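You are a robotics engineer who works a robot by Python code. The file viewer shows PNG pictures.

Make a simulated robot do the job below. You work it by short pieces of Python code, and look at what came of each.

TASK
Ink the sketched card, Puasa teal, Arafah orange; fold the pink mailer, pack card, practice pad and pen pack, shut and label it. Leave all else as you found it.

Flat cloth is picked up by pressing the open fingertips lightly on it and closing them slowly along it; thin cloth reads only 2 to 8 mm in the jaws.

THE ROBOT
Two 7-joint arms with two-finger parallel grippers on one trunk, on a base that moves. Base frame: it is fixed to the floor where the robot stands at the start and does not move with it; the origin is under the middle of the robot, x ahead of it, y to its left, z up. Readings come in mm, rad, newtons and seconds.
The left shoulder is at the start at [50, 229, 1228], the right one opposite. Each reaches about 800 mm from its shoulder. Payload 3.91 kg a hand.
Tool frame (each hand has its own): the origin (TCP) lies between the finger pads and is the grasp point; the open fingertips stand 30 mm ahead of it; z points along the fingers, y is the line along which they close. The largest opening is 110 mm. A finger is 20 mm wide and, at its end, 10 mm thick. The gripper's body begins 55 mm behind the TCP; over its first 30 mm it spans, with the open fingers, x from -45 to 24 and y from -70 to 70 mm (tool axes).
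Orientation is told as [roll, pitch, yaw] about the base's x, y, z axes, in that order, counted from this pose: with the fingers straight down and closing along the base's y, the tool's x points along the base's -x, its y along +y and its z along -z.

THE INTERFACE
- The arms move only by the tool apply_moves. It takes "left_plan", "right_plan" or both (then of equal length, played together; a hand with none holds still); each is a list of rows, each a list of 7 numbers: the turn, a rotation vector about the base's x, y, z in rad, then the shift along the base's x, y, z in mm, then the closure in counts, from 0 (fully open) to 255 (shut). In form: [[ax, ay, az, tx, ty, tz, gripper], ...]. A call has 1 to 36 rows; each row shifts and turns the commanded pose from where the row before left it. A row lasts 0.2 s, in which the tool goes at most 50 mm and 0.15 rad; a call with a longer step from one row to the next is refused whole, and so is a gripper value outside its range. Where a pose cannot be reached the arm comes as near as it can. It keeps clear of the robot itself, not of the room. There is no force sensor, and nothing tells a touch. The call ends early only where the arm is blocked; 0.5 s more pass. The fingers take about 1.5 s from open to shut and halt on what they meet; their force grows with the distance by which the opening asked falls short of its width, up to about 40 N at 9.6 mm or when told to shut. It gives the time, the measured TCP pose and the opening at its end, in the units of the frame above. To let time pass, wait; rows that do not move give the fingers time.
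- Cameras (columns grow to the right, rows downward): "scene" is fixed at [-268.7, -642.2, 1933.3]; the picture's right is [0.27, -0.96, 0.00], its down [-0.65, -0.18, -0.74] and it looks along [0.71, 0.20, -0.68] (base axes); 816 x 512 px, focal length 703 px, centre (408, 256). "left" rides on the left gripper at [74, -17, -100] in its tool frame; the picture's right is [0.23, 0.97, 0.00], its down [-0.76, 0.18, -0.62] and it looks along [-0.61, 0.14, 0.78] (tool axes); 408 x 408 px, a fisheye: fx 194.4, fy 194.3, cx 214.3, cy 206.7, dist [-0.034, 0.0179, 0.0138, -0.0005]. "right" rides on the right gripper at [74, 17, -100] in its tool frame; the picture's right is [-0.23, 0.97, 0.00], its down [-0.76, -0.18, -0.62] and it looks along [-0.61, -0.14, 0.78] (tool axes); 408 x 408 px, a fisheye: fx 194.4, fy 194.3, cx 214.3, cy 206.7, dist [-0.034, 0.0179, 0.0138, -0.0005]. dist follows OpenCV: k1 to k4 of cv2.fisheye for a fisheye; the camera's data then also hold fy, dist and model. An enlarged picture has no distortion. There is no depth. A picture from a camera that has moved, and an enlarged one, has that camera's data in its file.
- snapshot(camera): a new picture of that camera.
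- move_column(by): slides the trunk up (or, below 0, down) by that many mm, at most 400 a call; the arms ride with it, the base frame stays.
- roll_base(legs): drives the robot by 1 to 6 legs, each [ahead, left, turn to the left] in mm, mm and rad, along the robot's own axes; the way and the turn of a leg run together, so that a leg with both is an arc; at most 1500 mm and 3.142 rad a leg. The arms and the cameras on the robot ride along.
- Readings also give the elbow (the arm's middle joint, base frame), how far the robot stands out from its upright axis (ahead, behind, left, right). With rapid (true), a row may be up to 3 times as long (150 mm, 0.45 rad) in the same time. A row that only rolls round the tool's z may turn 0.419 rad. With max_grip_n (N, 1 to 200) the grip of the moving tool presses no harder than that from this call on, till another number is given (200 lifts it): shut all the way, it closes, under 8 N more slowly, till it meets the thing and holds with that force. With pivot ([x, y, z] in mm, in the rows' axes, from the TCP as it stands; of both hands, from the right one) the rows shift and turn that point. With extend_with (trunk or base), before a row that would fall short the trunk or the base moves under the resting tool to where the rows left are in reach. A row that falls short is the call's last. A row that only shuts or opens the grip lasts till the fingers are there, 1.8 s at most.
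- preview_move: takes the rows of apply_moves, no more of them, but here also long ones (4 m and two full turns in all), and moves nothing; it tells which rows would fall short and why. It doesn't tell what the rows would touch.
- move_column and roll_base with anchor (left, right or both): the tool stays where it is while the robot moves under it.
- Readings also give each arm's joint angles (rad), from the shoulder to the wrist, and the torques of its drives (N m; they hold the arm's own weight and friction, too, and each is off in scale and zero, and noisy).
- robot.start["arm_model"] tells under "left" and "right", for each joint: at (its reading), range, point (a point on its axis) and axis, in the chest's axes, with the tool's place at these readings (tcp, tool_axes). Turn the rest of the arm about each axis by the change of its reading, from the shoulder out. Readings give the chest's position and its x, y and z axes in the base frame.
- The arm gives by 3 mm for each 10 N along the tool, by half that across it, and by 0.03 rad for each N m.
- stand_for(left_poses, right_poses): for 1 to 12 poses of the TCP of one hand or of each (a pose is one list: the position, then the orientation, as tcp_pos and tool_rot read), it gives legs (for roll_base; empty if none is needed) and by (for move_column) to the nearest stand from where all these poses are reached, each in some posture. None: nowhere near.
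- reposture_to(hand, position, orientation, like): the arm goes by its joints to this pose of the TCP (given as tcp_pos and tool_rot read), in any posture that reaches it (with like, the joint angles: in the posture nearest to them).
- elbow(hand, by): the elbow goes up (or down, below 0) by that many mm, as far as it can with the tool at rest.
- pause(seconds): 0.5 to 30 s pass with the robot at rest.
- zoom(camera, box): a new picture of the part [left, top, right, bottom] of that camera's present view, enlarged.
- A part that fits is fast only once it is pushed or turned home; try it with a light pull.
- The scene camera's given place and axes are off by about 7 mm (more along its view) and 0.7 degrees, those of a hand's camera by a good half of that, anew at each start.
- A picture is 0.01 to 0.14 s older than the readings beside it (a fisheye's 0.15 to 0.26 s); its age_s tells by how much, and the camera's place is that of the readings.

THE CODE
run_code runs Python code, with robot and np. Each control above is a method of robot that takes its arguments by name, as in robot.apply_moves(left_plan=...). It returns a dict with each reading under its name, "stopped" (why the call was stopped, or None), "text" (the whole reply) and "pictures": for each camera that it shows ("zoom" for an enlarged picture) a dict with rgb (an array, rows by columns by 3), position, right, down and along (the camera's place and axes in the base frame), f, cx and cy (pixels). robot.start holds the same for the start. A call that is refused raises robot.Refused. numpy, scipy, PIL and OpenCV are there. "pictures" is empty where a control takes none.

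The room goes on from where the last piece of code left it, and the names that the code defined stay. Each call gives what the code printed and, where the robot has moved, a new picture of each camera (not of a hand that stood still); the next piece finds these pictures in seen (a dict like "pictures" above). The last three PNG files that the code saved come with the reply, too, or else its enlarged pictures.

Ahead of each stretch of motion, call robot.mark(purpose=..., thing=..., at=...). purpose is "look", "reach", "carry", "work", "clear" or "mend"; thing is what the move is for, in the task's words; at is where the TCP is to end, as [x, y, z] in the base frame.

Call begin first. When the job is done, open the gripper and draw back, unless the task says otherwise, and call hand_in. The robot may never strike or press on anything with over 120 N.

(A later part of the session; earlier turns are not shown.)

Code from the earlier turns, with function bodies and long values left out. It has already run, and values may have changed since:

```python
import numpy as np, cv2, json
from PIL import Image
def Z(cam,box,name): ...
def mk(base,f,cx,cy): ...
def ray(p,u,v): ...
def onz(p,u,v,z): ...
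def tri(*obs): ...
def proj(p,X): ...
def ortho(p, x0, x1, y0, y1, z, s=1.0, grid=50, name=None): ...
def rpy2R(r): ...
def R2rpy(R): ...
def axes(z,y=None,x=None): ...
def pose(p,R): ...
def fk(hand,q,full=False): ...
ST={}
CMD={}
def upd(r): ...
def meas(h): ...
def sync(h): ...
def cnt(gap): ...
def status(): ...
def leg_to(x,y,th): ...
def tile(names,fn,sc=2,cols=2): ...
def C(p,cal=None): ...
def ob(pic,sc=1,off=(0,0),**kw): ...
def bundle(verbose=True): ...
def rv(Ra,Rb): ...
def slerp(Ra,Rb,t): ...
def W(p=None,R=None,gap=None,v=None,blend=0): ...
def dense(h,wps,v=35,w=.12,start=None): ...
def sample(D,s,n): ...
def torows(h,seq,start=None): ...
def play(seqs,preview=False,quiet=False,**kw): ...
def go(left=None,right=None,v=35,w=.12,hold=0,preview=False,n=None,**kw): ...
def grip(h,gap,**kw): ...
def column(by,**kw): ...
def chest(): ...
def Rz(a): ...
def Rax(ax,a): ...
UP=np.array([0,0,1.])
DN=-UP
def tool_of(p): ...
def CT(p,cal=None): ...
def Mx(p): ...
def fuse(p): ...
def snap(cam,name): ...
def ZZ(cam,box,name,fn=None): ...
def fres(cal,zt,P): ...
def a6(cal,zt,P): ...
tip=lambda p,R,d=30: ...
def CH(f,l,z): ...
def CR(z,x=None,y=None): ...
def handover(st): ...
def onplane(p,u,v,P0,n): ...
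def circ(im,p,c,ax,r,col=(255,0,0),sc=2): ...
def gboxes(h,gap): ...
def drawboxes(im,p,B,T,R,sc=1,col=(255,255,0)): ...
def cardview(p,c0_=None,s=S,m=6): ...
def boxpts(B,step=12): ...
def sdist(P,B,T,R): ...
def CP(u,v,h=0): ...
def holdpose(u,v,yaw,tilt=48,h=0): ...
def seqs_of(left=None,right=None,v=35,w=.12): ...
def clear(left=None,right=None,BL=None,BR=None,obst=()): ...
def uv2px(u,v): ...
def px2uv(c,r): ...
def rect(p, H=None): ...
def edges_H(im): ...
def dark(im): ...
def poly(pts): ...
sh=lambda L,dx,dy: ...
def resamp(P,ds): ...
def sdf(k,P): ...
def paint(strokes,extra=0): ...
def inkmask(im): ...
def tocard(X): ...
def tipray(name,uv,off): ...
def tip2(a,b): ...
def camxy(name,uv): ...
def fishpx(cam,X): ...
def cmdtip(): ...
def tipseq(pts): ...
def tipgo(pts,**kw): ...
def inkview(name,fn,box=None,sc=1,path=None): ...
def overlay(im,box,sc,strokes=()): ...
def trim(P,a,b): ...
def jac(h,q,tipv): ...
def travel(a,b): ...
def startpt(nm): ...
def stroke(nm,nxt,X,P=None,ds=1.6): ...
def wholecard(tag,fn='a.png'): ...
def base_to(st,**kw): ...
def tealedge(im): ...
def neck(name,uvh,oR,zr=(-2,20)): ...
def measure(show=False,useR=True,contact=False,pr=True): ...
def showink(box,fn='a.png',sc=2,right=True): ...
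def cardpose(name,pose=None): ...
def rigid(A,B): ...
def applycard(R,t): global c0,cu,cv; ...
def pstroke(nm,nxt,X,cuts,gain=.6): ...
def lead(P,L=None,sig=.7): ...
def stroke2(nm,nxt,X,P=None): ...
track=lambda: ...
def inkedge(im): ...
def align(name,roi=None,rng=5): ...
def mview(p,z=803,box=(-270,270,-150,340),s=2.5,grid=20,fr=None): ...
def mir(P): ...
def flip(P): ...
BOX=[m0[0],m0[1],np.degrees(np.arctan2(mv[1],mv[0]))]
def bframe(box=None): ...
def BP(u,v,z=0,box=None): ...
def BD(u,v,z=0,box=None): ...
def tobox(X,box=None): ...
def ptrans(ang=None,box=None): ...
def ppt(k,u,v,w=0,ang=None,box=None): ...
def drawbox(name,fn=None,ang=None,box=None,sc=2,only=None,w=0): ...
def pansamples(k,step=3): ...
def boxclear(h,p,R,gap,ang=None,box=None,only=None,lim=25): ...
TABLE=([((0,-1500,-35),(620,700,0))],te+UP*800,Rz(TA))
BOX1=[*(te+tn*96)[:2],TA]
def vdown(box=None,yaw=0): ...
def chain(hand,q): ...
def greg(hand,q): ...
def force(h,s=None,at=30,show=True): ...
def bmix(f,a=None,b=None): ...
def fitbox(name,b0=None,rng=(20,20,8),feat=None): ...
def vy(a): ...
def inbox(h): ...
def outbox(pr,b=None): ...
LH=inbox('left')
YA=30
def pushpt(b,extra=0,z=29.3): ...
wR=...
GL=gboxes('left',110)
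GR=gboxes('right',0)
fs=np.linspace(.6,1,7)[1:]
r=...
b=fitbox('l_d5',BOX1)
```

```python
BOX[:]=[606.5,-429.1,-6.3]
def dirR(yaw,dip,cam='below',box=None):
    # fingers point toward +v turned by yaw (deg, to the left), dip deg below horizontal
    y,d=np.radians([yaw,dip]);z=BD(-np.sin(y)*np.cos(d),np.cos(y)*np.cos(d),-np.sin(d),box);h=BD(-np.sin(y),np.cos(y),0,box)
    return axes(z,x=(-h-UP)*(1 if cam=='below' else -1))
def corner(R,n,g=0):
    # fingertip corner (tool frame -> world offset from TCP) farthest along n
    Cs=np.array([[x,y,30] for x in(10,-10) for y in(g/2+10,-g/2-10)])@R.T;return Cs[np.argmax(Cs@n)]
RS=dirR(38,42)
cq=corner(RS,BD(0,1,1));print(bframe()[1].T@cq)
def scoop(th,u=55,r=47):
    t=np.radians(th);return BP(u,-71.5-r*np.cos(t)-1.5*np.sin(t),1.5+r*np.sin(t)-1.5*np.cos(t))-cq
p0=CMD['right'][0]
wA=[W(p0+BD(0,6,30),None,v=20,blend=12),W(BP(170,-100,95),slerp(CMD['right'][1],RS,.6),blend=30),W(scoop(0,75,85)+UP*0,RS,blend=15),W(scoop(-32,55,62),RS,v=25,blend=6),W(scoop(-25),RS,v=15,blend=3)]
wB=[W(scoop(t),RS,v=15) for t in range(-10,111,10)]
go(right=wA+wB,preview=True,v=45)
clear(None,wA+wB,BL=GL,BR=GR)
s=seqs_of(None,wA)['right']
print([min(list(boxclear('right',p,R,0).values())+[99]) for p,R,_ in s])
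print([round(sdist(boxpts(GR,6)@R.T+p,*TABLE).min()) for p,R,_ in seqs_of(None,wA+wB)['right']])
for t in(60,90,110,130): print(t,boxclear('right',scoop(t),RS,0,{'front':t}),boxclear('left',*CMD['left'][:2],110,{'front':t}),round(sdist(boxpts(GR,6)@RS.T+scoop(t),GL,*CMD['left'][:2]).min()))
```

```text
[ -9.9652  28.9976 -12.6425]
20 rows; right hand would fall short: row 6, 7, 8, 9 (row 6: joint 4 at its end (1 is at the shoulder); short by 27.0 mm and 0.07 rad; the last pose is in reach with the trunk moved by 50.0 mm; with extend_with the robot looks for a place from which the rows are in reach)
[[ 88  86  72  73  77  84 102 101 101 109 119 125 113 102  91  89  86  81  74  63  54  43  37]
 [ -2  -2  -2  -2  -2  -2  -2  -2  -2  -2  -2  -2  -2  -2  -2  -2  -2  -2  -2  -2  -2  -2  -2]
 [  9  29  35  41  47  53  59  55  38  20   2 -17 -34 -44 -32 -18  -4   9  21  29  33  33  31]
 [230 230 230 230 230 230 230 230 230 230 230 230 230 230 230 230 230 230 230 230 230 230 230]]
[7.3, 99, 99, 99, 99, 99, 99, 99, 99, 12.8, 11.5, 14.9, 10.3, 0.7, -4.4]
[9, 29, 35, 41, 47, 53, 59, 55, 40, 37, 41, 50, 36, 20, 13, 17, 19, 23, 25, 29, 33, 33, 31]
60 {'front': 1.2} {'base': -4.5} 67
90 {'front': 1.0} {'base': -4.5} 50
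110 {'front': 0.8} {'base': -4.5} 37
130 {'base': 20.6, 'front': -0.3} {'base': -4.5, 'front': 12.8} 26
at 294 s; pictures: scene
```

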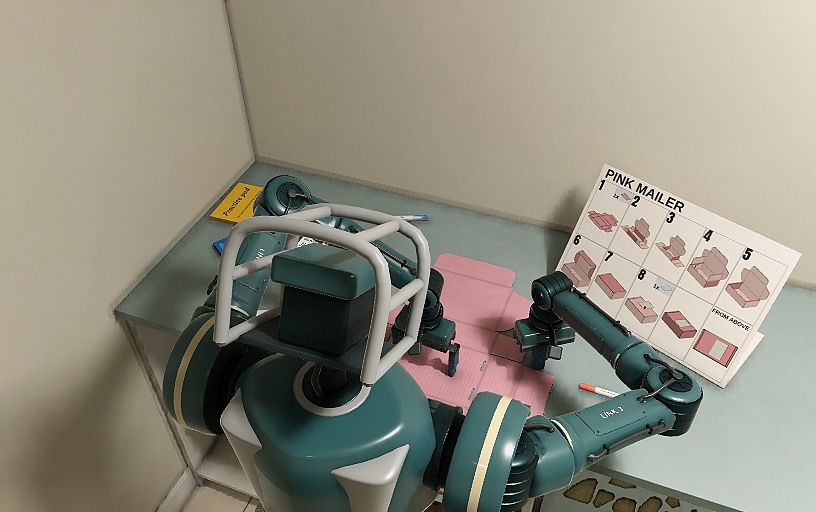

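```python
import io,contextlib
def quiet(f,*a,**k):
    with contextlib.redirect_stdout(io.StringIO()): return f(*a,**k)
P_,A_,Ts_,p_=chain('right',ST['right_joint angles']);print(np.round(P_*1000),np.round(p_*1000));c_,Ac_=chest();SH={h:None for h in CMD}
def shoulder(h): c,A=chest();return c+A@(chain(h,ST[h+'_joint angles'])[0][1]*1000)
print(shoulder('right'),tobox(shoulder('right')),tobox(shoulder('left')))
def mkscoop(yaw,dip,u):
    R=dirR(yaw,dip);cq=corner(R,BD(0,1,1))
    def sc(th,u=u,r=47):
        t=np.radians(th);return BP(u,-71.5-r*np.cos(t)-1.5*np.sin(t),1.5+r*np.sin(t)-1.5*np.cos(t))-cq
    wA=[W(p0+BD(0,6,25),None,v=20,blend=12),W(BP(175,-95,75),slerp(CMD['right'][1],R,.6),blend=25),W(sc(0,u+15,82),R,blend=12),W(sc(-28,u,62),R,v=25,blend=5),W(sc(-27),R,v=15,blend=3)]
    wB=[W(sc(t),R,v=15) for t in range(-10,111,10)]
    return R,sc,wA,wB
for yaw,dip,u in[(38,30,55),(38,25,55),(35,20,55),(30,20,55),(30,25,30),(35,30,30)]:
    R,sc,wA,wB=mkscoop(yaw,dip,u);r=quiet(go,right=wA+wB,preview=True,v=45)
    print(yaw,dip,u,r['text'][:170])
    print('  ',[min(list(boxclear('right',p,R_,0).values())+[99]) for p,R_,_ in seqs_of(None,wA)['right']],min(round(sdist(boxpts(GR,6)@R_.T+p,*TABLE).min()) for p,R_,_ in seqs_of(None,wA+wB)['right']),[boxclear('right',sc(t),R,0,{'front':t},only=['eFR'])['eFR'] for t in(30,60,90,120)],round(sdist(boxpts(GR,6)@R.T+sc(120),GL,*CMD['left'][:2]).min()))
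```

```text
[[  50. -165.    0.]
 [  50. -229.    0.]
 [ 115. -293.  -15.]
 [ 282. -429.  -53.]
 [ 356. -367.  -66.]
 [ 483. -208.  -86.]
 [ 482. -208. -141.]] [ 482. -207. -276.]
[ 232.7534 -623.3521 1106.6842] [ 234.0918 -350.1734  306.6842] [-223.8665 -354.4699  306.7758]
38 30 55 right hand would fall short: row 6, 7, 8, 9, 10 (row 6: joint 4 at its end (1 is at the shoulder); short by 6.0 mm and 0.017 rad; the last pose is in reach with the trunk
   [7.0, 22.3, 99, 99, 99, 99, 99, 99, 18.0, 4.2, 5.2, 13.5, 13.4, 7.8, 1.3] 9 [27.5, 30.5, 35.8, 32.9] 33
38 25 55 right hand would fall short: row 7, 8, 9, 10, 11 (row 7: joint 4 at its end (1 is at the shoulder); short by 28.0 mm and 0.105 rad; the last pose is in reach with the tru
   [7.2, 22.4, 99, 99, 99, 99, 99, 99, 19.6, 5.2, 3.8, 13.7, 15.2, 11.0, 4.7] 9 [26.4, 29.2, 34.8, 32.1] 33
35 20 55 right hand would fall short: row 7, 8, 9, 10, 11, 12 (row 7: joint 4 at its end (1 is at the shoulder); short by 18.0 mm and 0.07 rad; another posture of the arm reaches 
   [7.6, 22.4, 99, 99, 99, 99, 99, 99, 22.0, 7.0, 1.8, 14.1, 17.3, 14.7, 8.6] 9 [29.5, 32.7, 37.4, 33.1] 33
30 20 55 right hand would fall short: row 7, 8, 9, 10, 11, 12 (row 7: joint 4 at its end (1 is at the shoulder); short by 20.0 mm and 0.07 rad; another posture of the arm reaches 
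   [7.6, 22.4, 99, 99, 99, 99, 99, 99, 21.7, 6.9, 1.8, 14.1, 17.4, 15.5, 9.4] 9 [33.2, 36.0, 39.9, 35.9] 33
30 25 30 right hand would fall short: row 7, 8, 9, 10, 11 (row 7: joint 4 at its end (1 is at the shoulder); short by 32.0 mm and 0.105 rad; another posture of the arm reaches the
   [7.6, 22.5, 99, 99, 99, 99, 99, 99, 17.3, 4.2, 3.7, 14.2, 16.5, 12.7, 6.3] 9 [36.3, 39.3, 45.5, 48.6] 35
35 30 30 right hand would fall short: row 6, 7, 8, 9, 10 (row 6: joint 4 at its end (1 is at the shoulder); short by 10.0 mm and 0.035 rad; the last pose is in reach with the trun
   [7.3, 22.5, 99, 99, 99, 99, 99, 99, 16.3, 3.6, 5.0, 14.0, 14.2, 8.7, 2.1] 9 [31.0, 33.5, 39.4, 45.0] 32
at 294 s; pictures: scene
```

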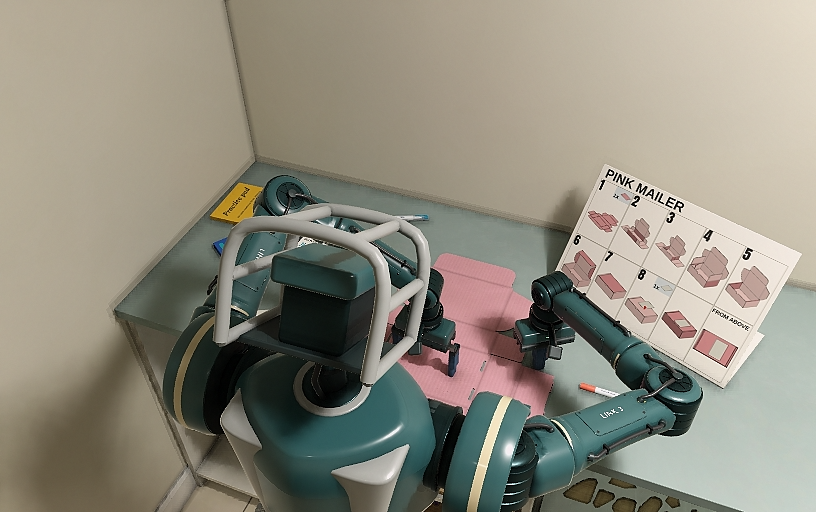

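```python
robot.mark(purpose='reach',thing='pink mailer front wall',at=list(map(float,mkscoop(38,30,55)[1](-27))))
keep=[CMD['left'][0].copy(),CMD['left'][1].copy(),CMD['left'][2]]
column(60,anchor='left')
force('left');print(keep[0],CMD['left'][0])
snap('left','l_d6');snap('right','r_p3');b=fitbox('l_d6',BOX,(4,4,2));fitbox('r_p3',b,(4,4,2))
```

```text
None
t=295.3 stop=None base=[207.2, -392.1, -0.101] chest_z=1169
 l p=[ 609.5 -419.9  832.1] rpy=[0.001, -0.006, -0.2] gap=109.9  err=[0. 0. 0.] rerr=[0. 0. 0.] q=[ 1.76  0.07 -2.29  1.66  1.74 -0.86  1.36] elbow=[ 583. -189. 1215.]
 r p=[ 665.5 -644.9  890.4] rpy=[0.008, 0.0, 0.522] gap=0.4  err=[0. 0. 0.] rerr=[0. 0. 0.] q=[ 1.34  0.76 -1.53  1.65  1.4  -1.46  0.27] elbow=[ 445. -847. 1115.]
left force on hand (box u,v,z) [-0.4  2.9 10.7] dtau [-5.05 -0.51 -2.3   1.74  0.58  0.04 -0.06]
[ 607.6719 -420.0012  828.    ] [ 609.5 -419.9  832.1]
box [ 606.6 -429.5   -6.3] score 14.4
box [ 606.6 -428.4   -6.2] score 17.2
at 295 s; pictures: scene, right
```

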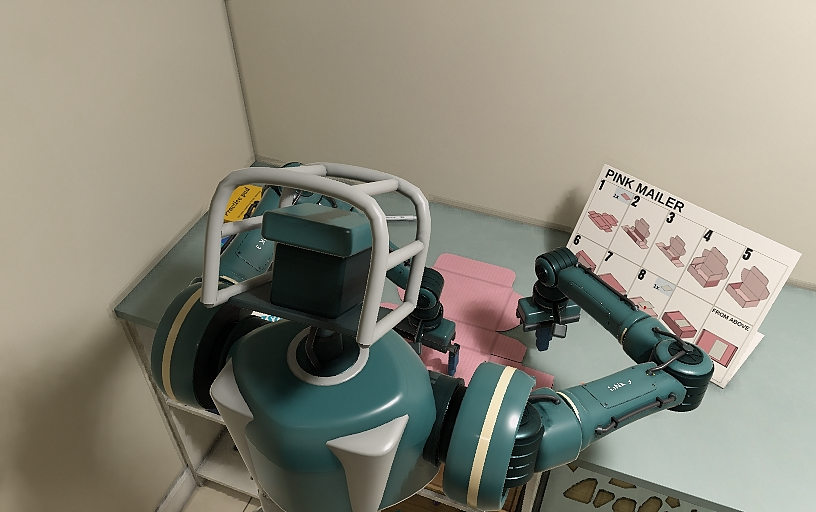

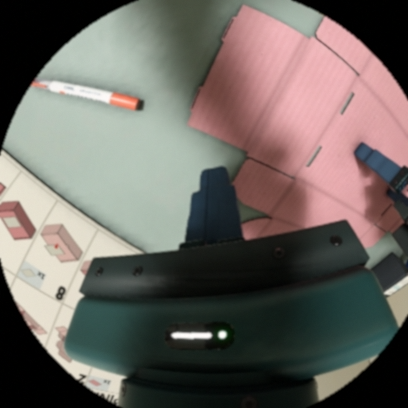

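```python
CMD['left']=keep
p0=CMD['right'][0]
def mkscoop(yaw,dip,u):
    R=dirR(yaw,dip);cq=corner(R,BD(0,1,1))
    def sc(th,u=u,r=47):
        t=np.radians(th);return BP(u,-71.5-r*np.cos(t)-1.5*np.sin(t),1.5+r*np.sin(t)-1.5*np.cos(t))-cq
    wA=[W(BP(165,-110,70),slerp(CMD['right'][1],R,.6),blend=30),W(sc(0,u+15,88),R,blend=14),W(sc(-27,u,64),R,v=25,blend=5),W(sc(-27),R,v=15,blend=4)]
    wB=[W(sc(t),R,v=15) for t in range(-10,111,10)]
    return R,sc,wA,wB
for yaw,dip,u in[(38,30,55),(38,35,55)]:
    R,sc,wA,wB=mkscoop(yaw,dip,u);r=quiet(go,right=wA+wB,preview=True,v=45)
    print(yaw,dip,u,r['text'][:170])
    print('  ',[min(list(boxclear('right',p,R_,0).values())+[99]) for p,R_,_ in seqs_of(None,wA)['right']],min(round(sdist(boxpts(GR,6)@R_.T+p,*TABLE).min()) for p,R_,_ in seqs_of(None,wA+wB)['right']),[boxclear('right',sc(t),R,0,{'front':t},only=['eFR'])['eFR'] for t in(30,60,90,120)],round(sdist(boxpts(GR,6)@R.T+sc(120),GL,*CMD['left'][:2]).min()))
print(TABLE)
```

```text
38 30 55 right hand would fall short: row 6, 7, 8 (row 6: joint 4 at its end (1 is at the shoulder); short by 25.0 mm and 0.087 rad; another posture of the arm reaches the last po
   [99, 99, 99, 99, 99, 99, 99, 15.4, 4.8, 13.4, 16.7, 15.7, 7.5, 1.3] 12 [27.5, 30.5, 35.8, 32.9] 33
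38 35 55 right hand would fall short: row 6, 7, 8 (row 6: joint 4 at its end (1 is at the shoulder); short by 33.0 mm and 0.105 rad; another posture of the arm reaches the last po
   [99, 99, 99, 99, 99, 99, 99, 15.7, 6.1, 13.5, 16.6, 13.8, 4.6, -1.2] 13 [27.5, 31.0, 35.8, 33.6] 33
([((0, -1500, -35), (620, 700, 0))], array([ 505., -420.,  800.]), array([[ 0.9951,  0.0985,  0.    ],
       [-0.0985,  0.9951, -0.    ],
       [-0.    ,  0.    ,  1.    ]]))
at 295 s; pictures: scene
```

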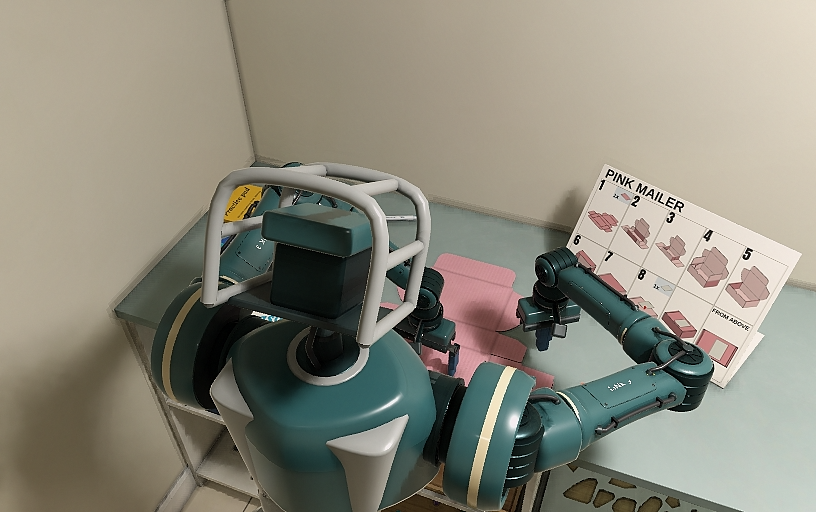

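```python
q=list(ST['right_joint angles']);dd=[]
for a in(2.51,2.3,.03,.5):
    q[3]=a;P_=chain('right',q)[0];dd.append(round(np.linalg.norm(P_[5]-P_[1])*1000))
print(dd)
def wsd(h,seq): return [round(np.linalg.norm(p-R[:,2]*190-shoulder(h))) for p,R,_ in seq]
def mkscoop(yaw,dip,u):
    R=dirR(yaw,dip);cq=corner(R,BD(0,1,1))
    def sc(th,u=u,r=47):
        t=np.radians(th);return BP(u,-71.5-r*np.cos(t)-1.5*np.sin(t),1.5+r*np.sin(t)-1.5*np.cos(t))-cq
    wA=[W(BP(140,-60,72),slerp(CMD['right'][1],R,.6),blend=30),W(sc(-12,u,80)+BD(0,8,32),R,blend=10),W(sc(-12,u,80),R,v=25,blend=10),W(sc(-27,u,62),R,v=25,blend=5),W(sc(-27),R,v=15,blend=4)]
    wB=[W(sc(t),R,v=15) for t in range(-10,111,10)]
    return R,sc,wA,wB
for yaw,dip,u in[(35,28,50),(35,25,40)]:
    R,sc,wA,wB=mkscoop(yaw,dip,u);r=quiet(go,right=wA+wB,preview=True,v=45)
    print(yaw,dip,u,r['text'][:170],wsd('right',seqs_of(None,wA+wB)['right']))
    print('  ',[min(list(boxclear('right',p,R_,0).values())+[99]) for p,R_,_ in seqs_of(None,wA)['right']],min(round(sdist(boxpts(GR,6)@R_.T+p,*TABLE).min()) for p,R_,_ in seqs_of(None,wA+wB)['right']),[boxclear('right',sc(t),R,0,{'front':t},only=['eFR'])['eFR'] for t in(30,60,90,120)],round(sdist(boxpts(GR,6)@R.T+sc(120),GL,*CMD['left'][:2]).min()))
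    clear(None,wA,BL=GL,BR=GR)
```

```text
[228, 286, 611, 601]
35 28 50 right hand would fall short: row 9, 10, 11, 17 (row 9: the arm would meet the robot's body; short by 19.0 mm and 0.052 rad; another posture of the arm reaches the last po [422, 382, 344, 308, 276, 250, 236, 235, 244, 262, 286, 307, 316, 309, 295, 282, 271, 263, 260, 261, 267, 272]
   [99, 99, 99, 99, 99, 99, 99, 17.6, 7.4, 4.9, 10.7, 19.0, 9.7, 3.4] 13 [31.5, 34.0, 39.5, 38.5] 34
[[ 81  71  67  63  64  61  65  75  93 108 129 124 106  99]
 [ -2  -2  -2  -2  -2  -2  -2  -2  -2  -2  -2  -2  -2  -2]
 [ 58  54  50  47  44  40  31  21   4 -21 -46 -66 -68 -65]
 [230 230 230 230 230 230 230 230 230 230 230 230 230 230]]
35 25 40 right hand would fall short: row 9, 10, 11 (row 9: the arm would meet the robot's body; short by 17.0 mm and 0.052 rad; another posture of the arm reaches the last pose;  [422, 382, 344, 309, 277, 252, 238, 237, 247, 267, 293, 315, 328, 322, 308, 295, 283, 274, 270, 271, 277, 281]
   [99, 99, 99, 99, 99, 99, 99, 24.0, 14.4, 4.9, 6.5, 12.1, 19.5, 11.2, 5.3] 12 [29.9, 32.9, 38.8, 41.6] 35
[[ 82  72  69  66  63  64  60  66  78  95 108 130 123 107 100]
 [ -2  -2  -2  -2  -2  -2  -2  -2  -2  -2  -2  -2  -2  -2  -2]
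 [ 58  55  51  48  46  43  37  27  15  -9 -33 -57 -75 -76 -73]
 [230 230 230 230 230 230 230 230 230 230 230 230 230 230 230]]
at 295 s; pictures: scene
```

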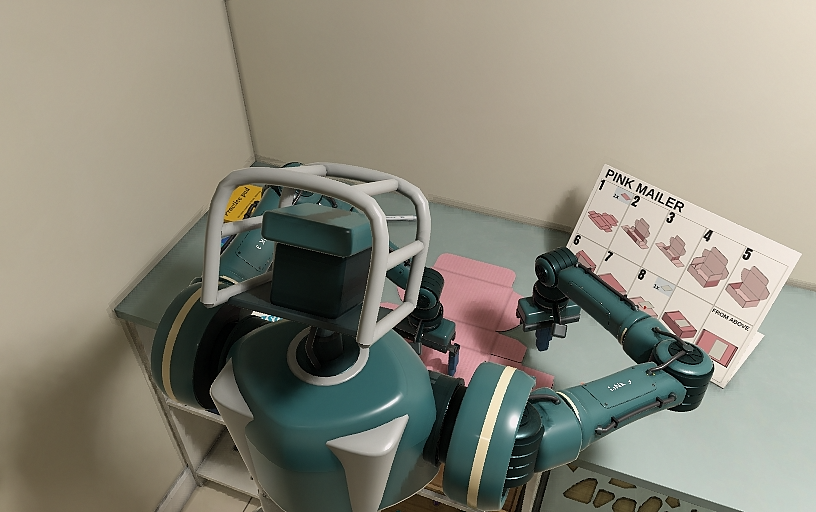

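```python
for yaw,dip,u in[(45,25,55),(50,25,55),(45,30,60),(48,22,70),(42,25,70)]:
    R,sc,wA,wB=mkscoop(yaw,dip,u);r=quiet(go,right=wA+wB,preview=True,v=45)
    print(yaw,dip,u,r['text'][:130],min(wsd('right',seqs_of(None,wA+wB)['right'])))
    print('  ',[min(list(boxclear('right',p,R_,0).values())+[99]) for p,R_,_ in seqs_of(None,wA)['right']],min(round(sdist(boxpts(GR,6)@R_.T+p,*TABLE).min()) for p,R_,_ in seqs_of(None,wA+wB)['right']),[boxclear('right',sc(t),R,0,{'front':t},only=['eFR'])['eFR'] for t in(30,60,90,120)],round(sdist(boxpts(GR,6)@R.T+sc(120),GL,*CMD['left'][:2]).min()))
```

```text
45 25 55 right hand would fall short: row 11 (row 11: the arm would meet the robot's body; short by 28.0 mm and 0.052 rad; another posture  242
   [99, 99, 99, 99, 99, 99, 99, 19.2, 8.3, 2.6, 10.4, 17.9, 7.7, 2.6] 13 [15.9, 18.5, 24.0, 26.8] 33
50 25 55 right hand would fall short: row 13 (row 13: the arm would meet the robot's body; short by 10.0 mm and 0.0 rad; another posture of 246
   [99, 99, 99, 99, 99, 99, 99, 19.6, 8.5, 1.9, 10.4, 16.7, 0.3, -2.9] 13 [9.4, 11.3, 16.3, 19.1] 33
45 30 60 right hand would fall short: row 10 (row 10: the arm would meet the robot's body; short by 19.0 mm and 0.052 rad; another posture  239
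   [99, 99, 99, 99, 99, 99, 99, 17.4, 7.0, 6.1, 11.8, 15.6, 5.7, -0.4] 13 [18.4, 21.5, 26.1, 25.0] 33
48 22 70 right hand would fall short: row 12, 13 (row 12: the arm would meet the robot's body; short by 4.0 mm and 0.0 rad; another posture 246
   [99, 99, 99, 99, 99, 99, 99, 99, 16.3, 5.8, 5.0, 12.1, 17.8, 8.7, 4.0] 13 [9.5, 13.7, 19.4, 14.5] 34
42 25 70 right hand would fall short: row 10, 11 (row 10: the arm would meet the robot's body; short by 16.0 mm and 0.052 rad; another post 239
   [99, 99, 99, 99, 99, 99, 99, 19.4, 8.3, 3.4, 10.8, 18.4, 9.9, 3.6] 13 [13.3, 17.1, 22.2, 17.9] 34
at 295 s; pictures: scene
```

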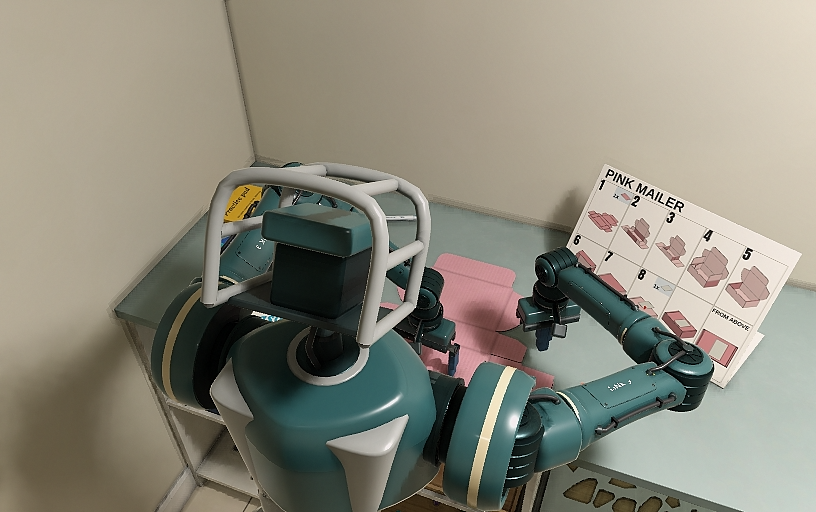

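```python
def mkscoop(yaw,dip,u):
    R=dirR(yaw,dip);cq=corner(R,BD(0,1,1))
    def sc(th,u=u,r=47):
        t=np.radians(th);return BP(u,-71.5-r*np.cos(t)-1.5*np.sin(t),1.5+r*np.sin(t)-1.5*np.cos(t))-cq
    wA=[W(BP(205,-45,75),slerp(CMD['right'][1],R,.6),blend=30),W(BP(205,-120,36)-cq,R,blend=12),W(BP(200,-124,-26)-cq,R,v=30,blend=14),W(BP(u+10,-118,-26)-cq,R,v=40,blend=10)]
    wB=[W(sc(t),R,v=15) for t in range(-10,111,10)]
    return R,sc,wA,wB
for yaw,dip,u in[(45,25,60),(45,30,70),(48,22,70),(42,25,80),(50,25,85)]:
    R,sc,wA,wB=mkscoop(yaw,dip,u);r=quiet(go,right=wA+wB,preview=True,v=45)
    print(yaw,dip,u,r['text'][:130],min(wsd('right',seqs_of(None,wA+wB)['right'])))
    print('  ',[min(list(boxclear('right',p,R_,0).values())+[99]) for p,R_,_ in seqs_of(None,wA)['right']],min(round(sdist(boxpts(GR,6)@R_.T+p,*TABLE).min()) for p,R_,_ in seqs_of(None,wA+wB)['right']),[boxclear('right',sc(t),R,0,{'front':t},only=['eFR'])['eFR'] for t in(30,60,90,120)],round(sdist(boxpts(GR,6)@R.T+sc(120),GL,*CMD['left'][:2]).min()))
```

```text
45 25 60 right hand would fall short: row 15 (row 15: the arm would meet the robot's body; short by 11.0 mm and 0.0 rad; another posture of 256
   [99, 99, 99, 99, 99, 99, 99, 99, 99, 99, 23.8, 99, 23.3, 13.9, 11.4, 9.6] 17 [17.7, 19.7, 24.7, 24.1] 33
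45 30 70 every row is in reach 251
   [99, 99, 99, 99, 99, 99, 99, 99, 99, 99, 23.7, 24.8, 13.7, 8.7, 6.5] 17 [11.4, 15.4, 20.9, 17.2] 34
48 22 70 right hand would fall short: row 15, 16 (row 15: the arm would meet the robot's body; short by 7.0 mm and 0.0 rad; another posture 264
   [99, 99, 99, 99, 99, 99, 99, 99, 99, 99, 99, 23.9, 99, 17.4, 12.9, 11.6] 17 [9.5, 13.7, 19.4, 14.5] 34
42 25 80 every row is in reach 252
   [99, 99, 99, 99, 99, 99, 99, 99, 99, 99, 99, 21.7, 99, 18.0, 12.8, 11.7] 17 [5.8, 9.8, 15.0, 11.8] 38
50 25 85 every row is in reach 264
   [99, 99, 99, 99, 99, 99, 99, 99, 99, 99, 99, 23.3, 99, 18.3, 10.9, 9.7] 17 [-1.5, 3.9, 9.4, 8.4] 41
at 295 s; pictures: scene
```

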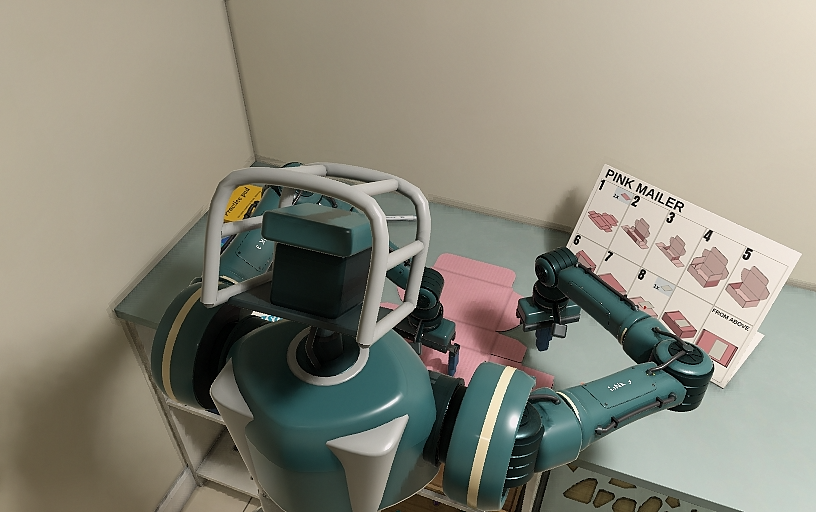

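```python
RS,sc,wA,wB=mkscoop(45,30,70)
robot.mark(purpose='reach',thing='pink mailer front wall',at=list(map(float,wA[-1]['p'])))
r=go(right=wA,v=45)
snap('right','r_f0');force('right')
if not r['stopped']:
    robot.mark(purpose='work',thing='pink mailer front wall',at=list(map(float,sc(110))))
    r=go(right=[W(sc(t),RS,v=12) for t in range(-10,111,10)])
    force('right');force('left')
    snap('left','l_f1');snap('right','r_f1')
    Image.fromarray(np.hstack([drawbox('l_f1',ang={'front':110},w=1.5,only=['base','front','eFR','eFL']),drawbox('r_f1',ang={'front':110},w=-1.5,only=['base','front','eFR','eFL'])])).save('a.png')
```

```text
t=299.0 stop=None base=[207.2, -392.1, -0.101] chest_z=1166
 l p=[ 609.4 -419.9  832.1] rpy=[0.001, -0.006, -0.2] gap=109.9  err=[1.7 0.1 4.1] rerr=[-0.    -0.006  0.002] q=[ 1.77  0.07 -2.29  1.67  1.74 -0.86  1.36] elbow=[ 587. -192. 1216.]
 r p=[ 449.1 -507.5  781.1] rpy=[-0.003, -1.044, 0.674] gap=0.4  err=[-0.9 -0.3  0.8] rerr=[-0.003  0.002 -0.004] q=[ 0.39  1.01 -1.69  2.23 -0.86 -0.7   1.5 ] elbow=[ 275. -882. 1000.]
right force on hand (box u,v,z) [ 4.9 -5.7  2.3] dtau [ 3.67 -0.17  2.12  0.18  0.19  0.16  0.06]
t=301.6 stop=None base=[207.2, -392.1, -0.101] chest_z=1166
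 l p=[ 609.2 -419.8  832.1] rpy=[0.001, -0.006, -0.201] gap=109.9  err=[1.5 0.2 4.1] rerr=[-0.    -0.006  0.001] q=[ 1.77  0.07 -2.29  1.67  1.74 -0.86  1.36] elbow=[ 587. -192. 1216.]
 r p=[ 508.2 -504.3  856.1] rpy=[0.001, -1.05, 0.678] gap=0.4  err=[-3.7 -0.3  3.6] rerr=[ 0.002 -0.002  0.003] q=[ 0.66  1.04 -1.65  2.38 -0.4  -0.72  1.27] elbow=[ 315. -889. 1028.]
right force on hand (box u,v,z) [ 2.5 -6.5  1.1] dtau [ 2.55 -0.32  2.37 -1.03 -0.06 -0.47  0.09]
left force on hand (box u,v,z) [-0.8  2.6 10.5] dtau [-4.94 -0.66 -2.09  1.47  0.58  0.13  0.01]
at 302 s; pictures: scene, right, a.png
```

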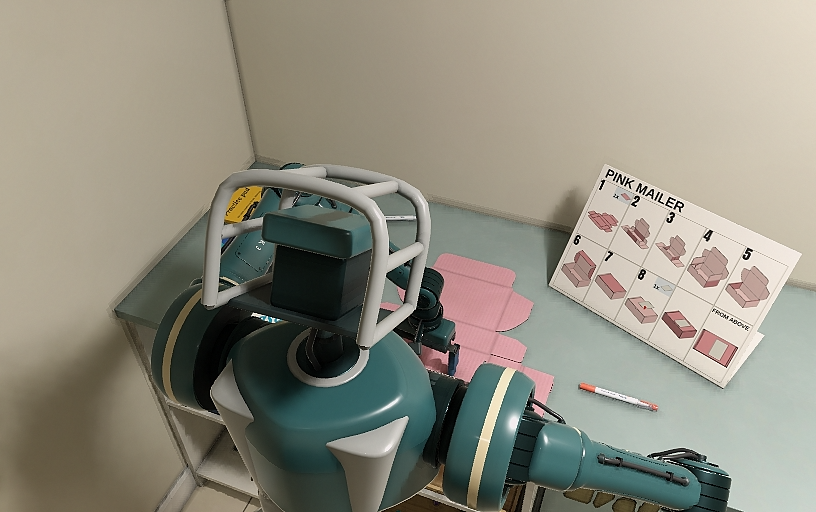

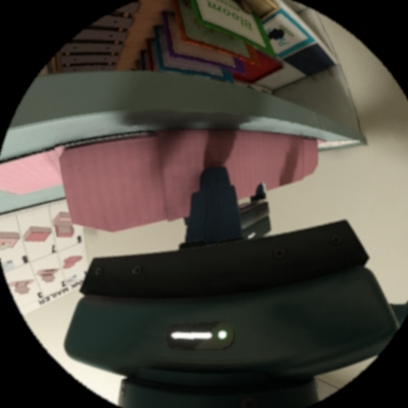

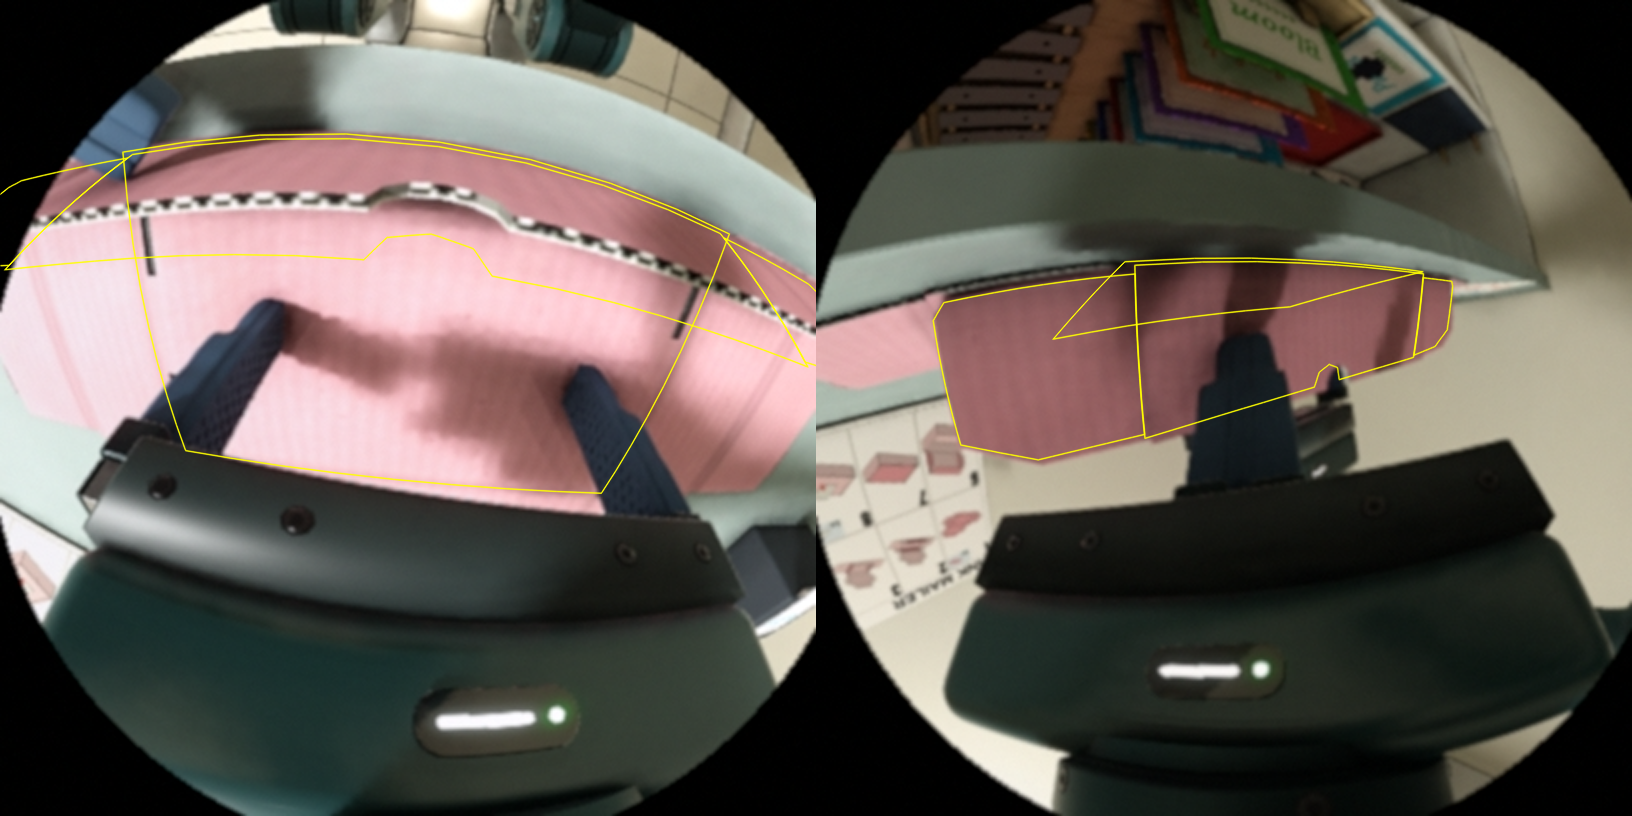

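```python
def angfit(name,pxs,k,edge,w=0,ang=None,key=None,rng=(-10,190),sc=2):
    # angle of crease `key` (default k) so that the edge (polyline in flat u,v of panel k) passes through the picked pixels
    p=C(name);E=np.array(edge,float);Q=np.vstack([a+(b-a)*np.linspace(0,1,60)[:,None] for a,b in zip(E,E[1:])]);Q=np.c_[Q,np.full(len(Q),w)];pxs=np.array(pxs,float)/sc;best=[]
    for a in np.arange(*rng,.5):
        R,t=ptrans({**(ang or {}),(key or k):a})[k];uv=proj(p,Q@R.T+t);best.append((np.linalg.norm(uv[:,None]-pxs,axis=2).min(0).mean(),a))
    e,a=min(best);print(key or k,a,'err px',round(e,2));return float(a)
FT=[(-175,-118.5),(-150,-131.5),(-108,-134),(-108,-135.7),(108,-135.7),(108,-134),(150,-131.5)]
angfit('l_f1',[(300,202),(600,251),(150,208)],'front',FT,rng=(40,150))
robot.mark(purpose='clear',thing='pink mailer front wall',at=list(map(float,sc(70,r=50))))
r=go(right=[W(sc(90),RS,v=12),W(sc(68,r=50),RS,v=12)])
snap('left','l_f2');snap('right','r_f2')
Image.fromarray(np.hstack([drawbox('l_f2',ang={'front':90},w=0,only=['base','front','eFR','eFL']),drawbox('r_f2',ang={'front':90},w=-1.5,only=['base','front','eFR','eFL'])])).save('a.png')
```

```text
front 102.5 err px 3.34
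t=303.3 stop=None base=[207.2, -392.1, -0.101] chest_z=1166
 l p=[ 609.2 -419.8  832.1] rpy=[0.001, -0.006, -0.201] gap=109.9  err=[1.5 0.2 4.1] rerr=[-0.    -0.006  0.001] q=[ 1.77  0.07 -2.29  1.67  1.74 -0.86  1.36] elbow=[ 587. -192. 1216.]
 r p=[ 474.4 -500.4  853.7] rpy=[0.001, -1.045, 0.673] gap=0.4  err=[-2.9 -0.2  0.1] rerr=[-0.001  0.002 -0.002] q=[ 0.56  1.05 -1.66  2.44 -0.52 -0.77  1.28] elbow=[ 294. -892. 1022.]
at 303 s; pictures: scene, right, a.png
```

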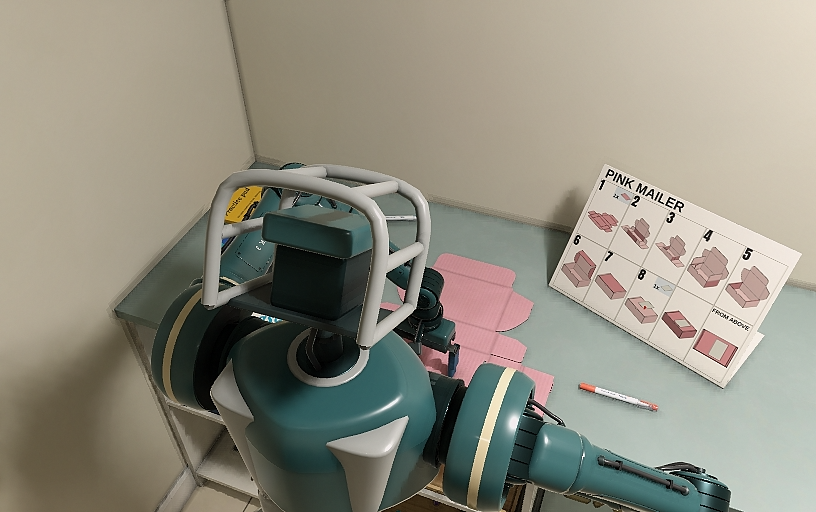

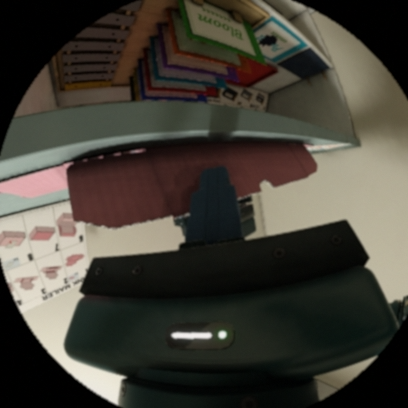

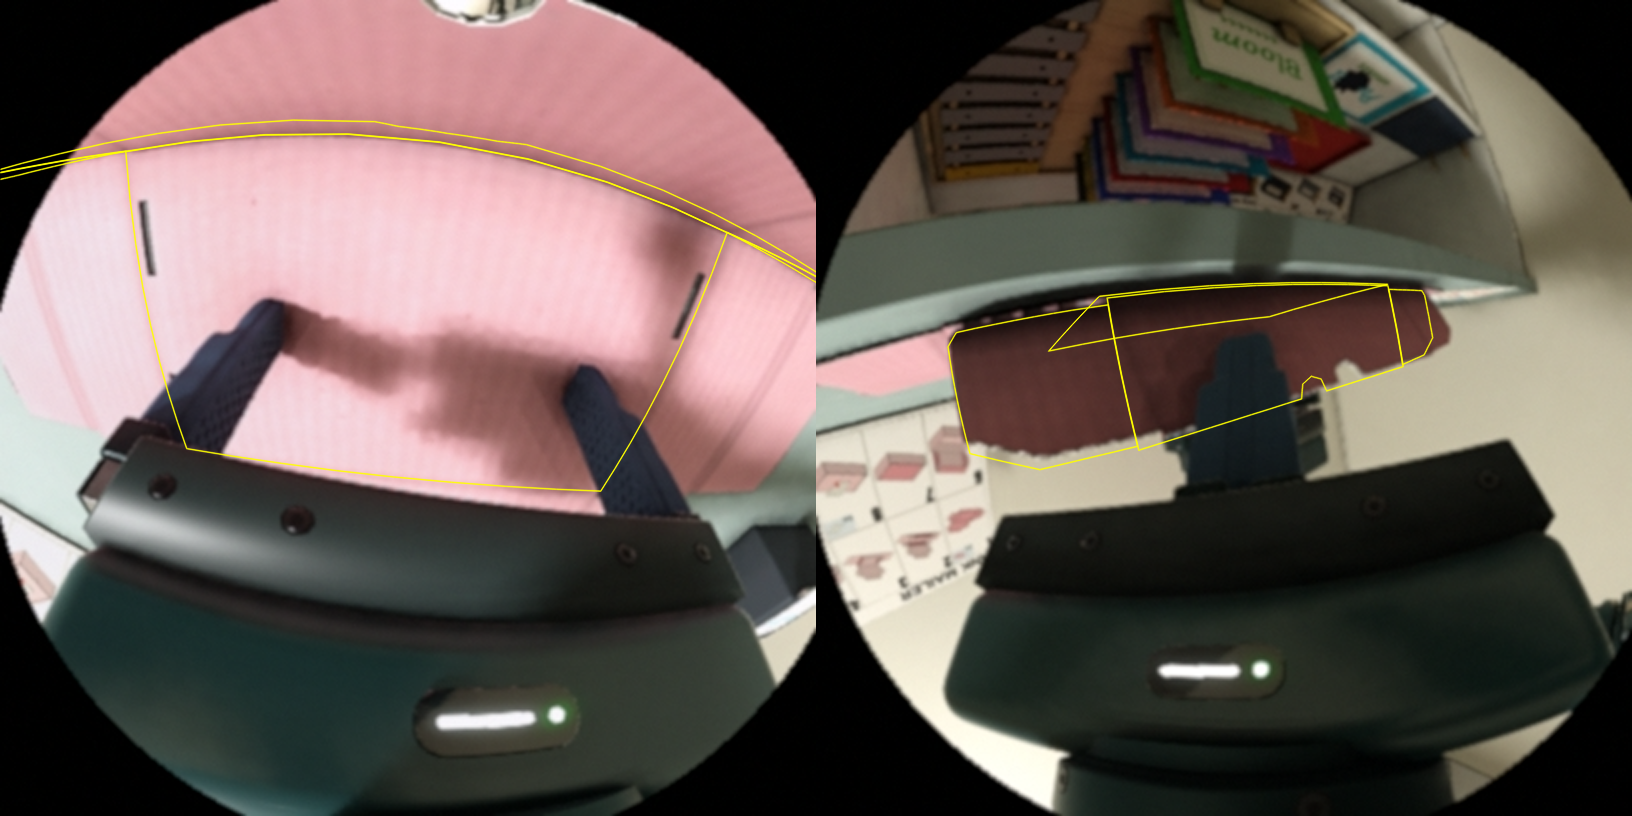

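```python
NOT=[(-8,-128),(0,-125),(8,-128)]
a=angfit('l_f2',[(482,22)],'front',[(-1,-125),(1,-125)],w=1.5,rng=(20,150))
angfit('r_f2',[(1348-816,362)],'front',[(-1,-125),(1,-125)],w=0,rng=(20,150))
for t in(a-4,a,a+4): print(t,boxclear('right',*meas('right'),0,{'front':t},only=['front']))
ZZ('right',[150,120,280,230],'z1','a.png')
Image.fromarray(np.hstack([drawbox('l_f2',ang={'front':a},w=1.5,only=['base','front','eFR','eFL']),drawbox('r_f2',ang={'front':a},w=-1.5,only=['base','front','eFR','eFL'])])).save('b.png')
```

```text
front 62.5 err px 5.22
front 60.0 err px 2.15
58.5 {'front': -2.6}
62.5 {'front': -0.2}
66.5 {'front': 2.0}
at 303 s; pictures: a.png, b.png
```

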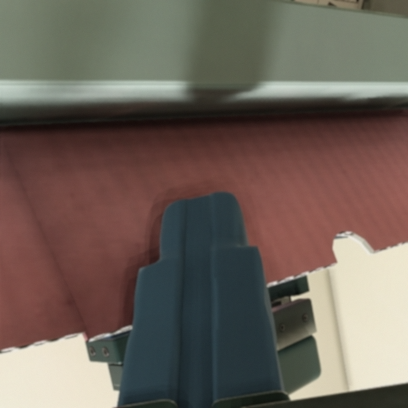

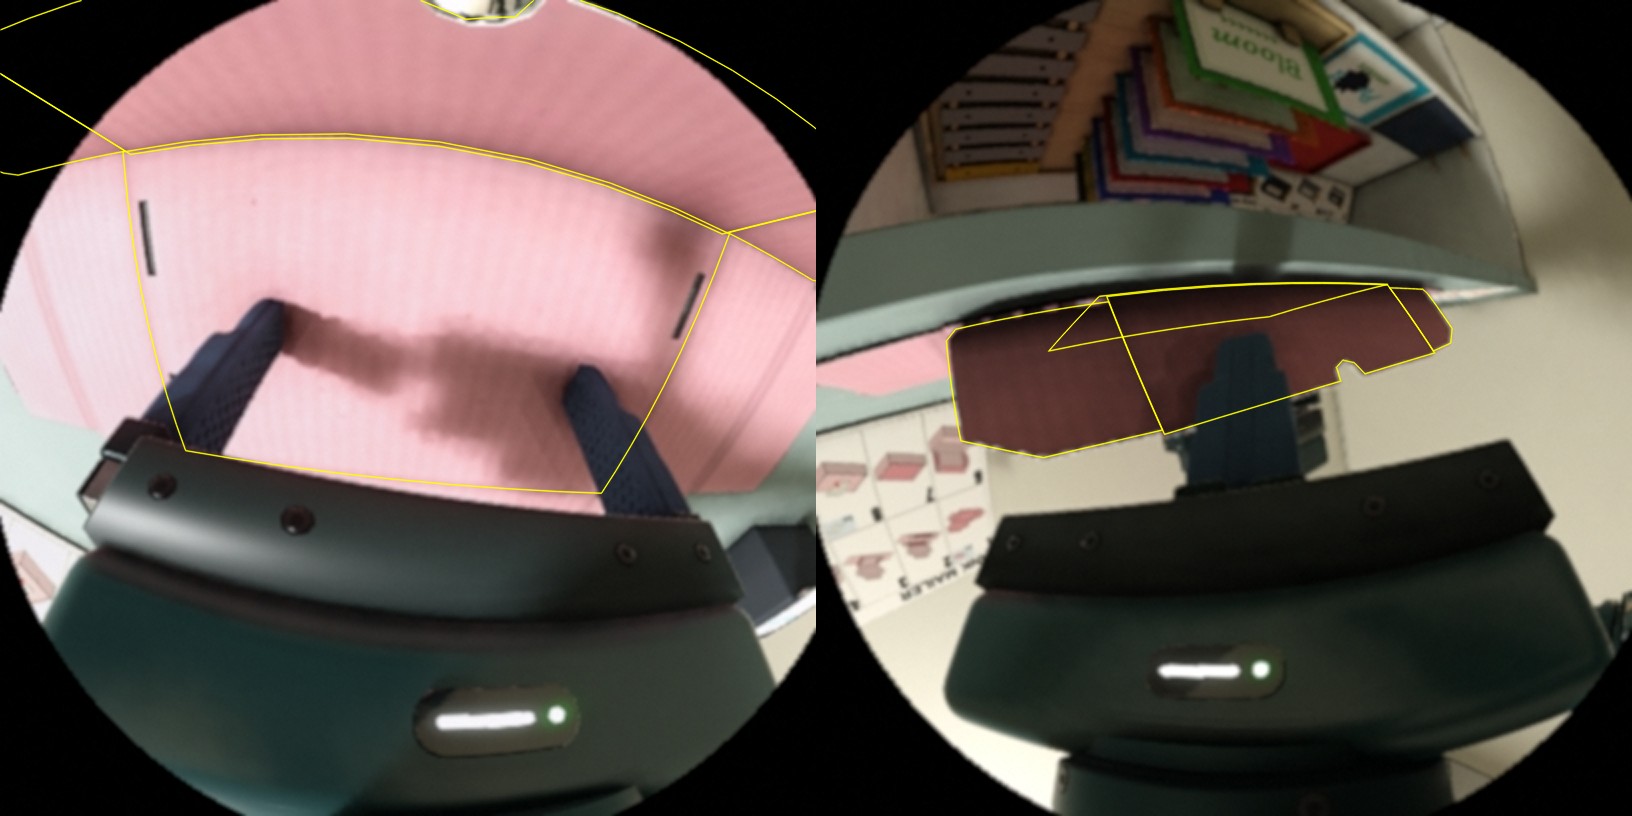

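```python
r=go(right=[W(sc(55,r=50),RS,v=12),W(sc(30,r=50),RS,v=12)])
snap('left','l_f3');snap('right','r_f3')
Image.fromarray(np.hstack([drawbox('l_f3',ang={'front':45},w=1.5,only=['base','front','eFR','eFL']),drawbox('r_f3',ang={'front':45},w=-1.5,only=['base','front','eFR','eFL'])])).save('a.png')
```

```text
t=304.5 stop=None base=[207.2, -392.1, -0.101] chest_z=1166
 l p=[ 609.2 -419.8  832.1] rpy=[0.001, -0.006, -0.201] gap=109.9  err=[1.5 0.2 4.1] rerr=[-0.    -0.006  0.001] q=[ 1.77  0.07 -2.29  1.67  1.74 -0.86  1.36] elbow=[ 587. -192. 1216.]
 r p=[ 452.2 -499.3  830.2] rpy=[-0.002, -1.046, 0.673] gap=0.4  err=[-1.3 -1.7 -1.3] rerr=[-0.002  0.    -0.004] q=[ 0.45  1.04 -1.68  2.4  -0.67 -0.78  1.34] elbow=[ 281. -885. 1012.]
at 305 s; pictures: scene, right, a.png
```

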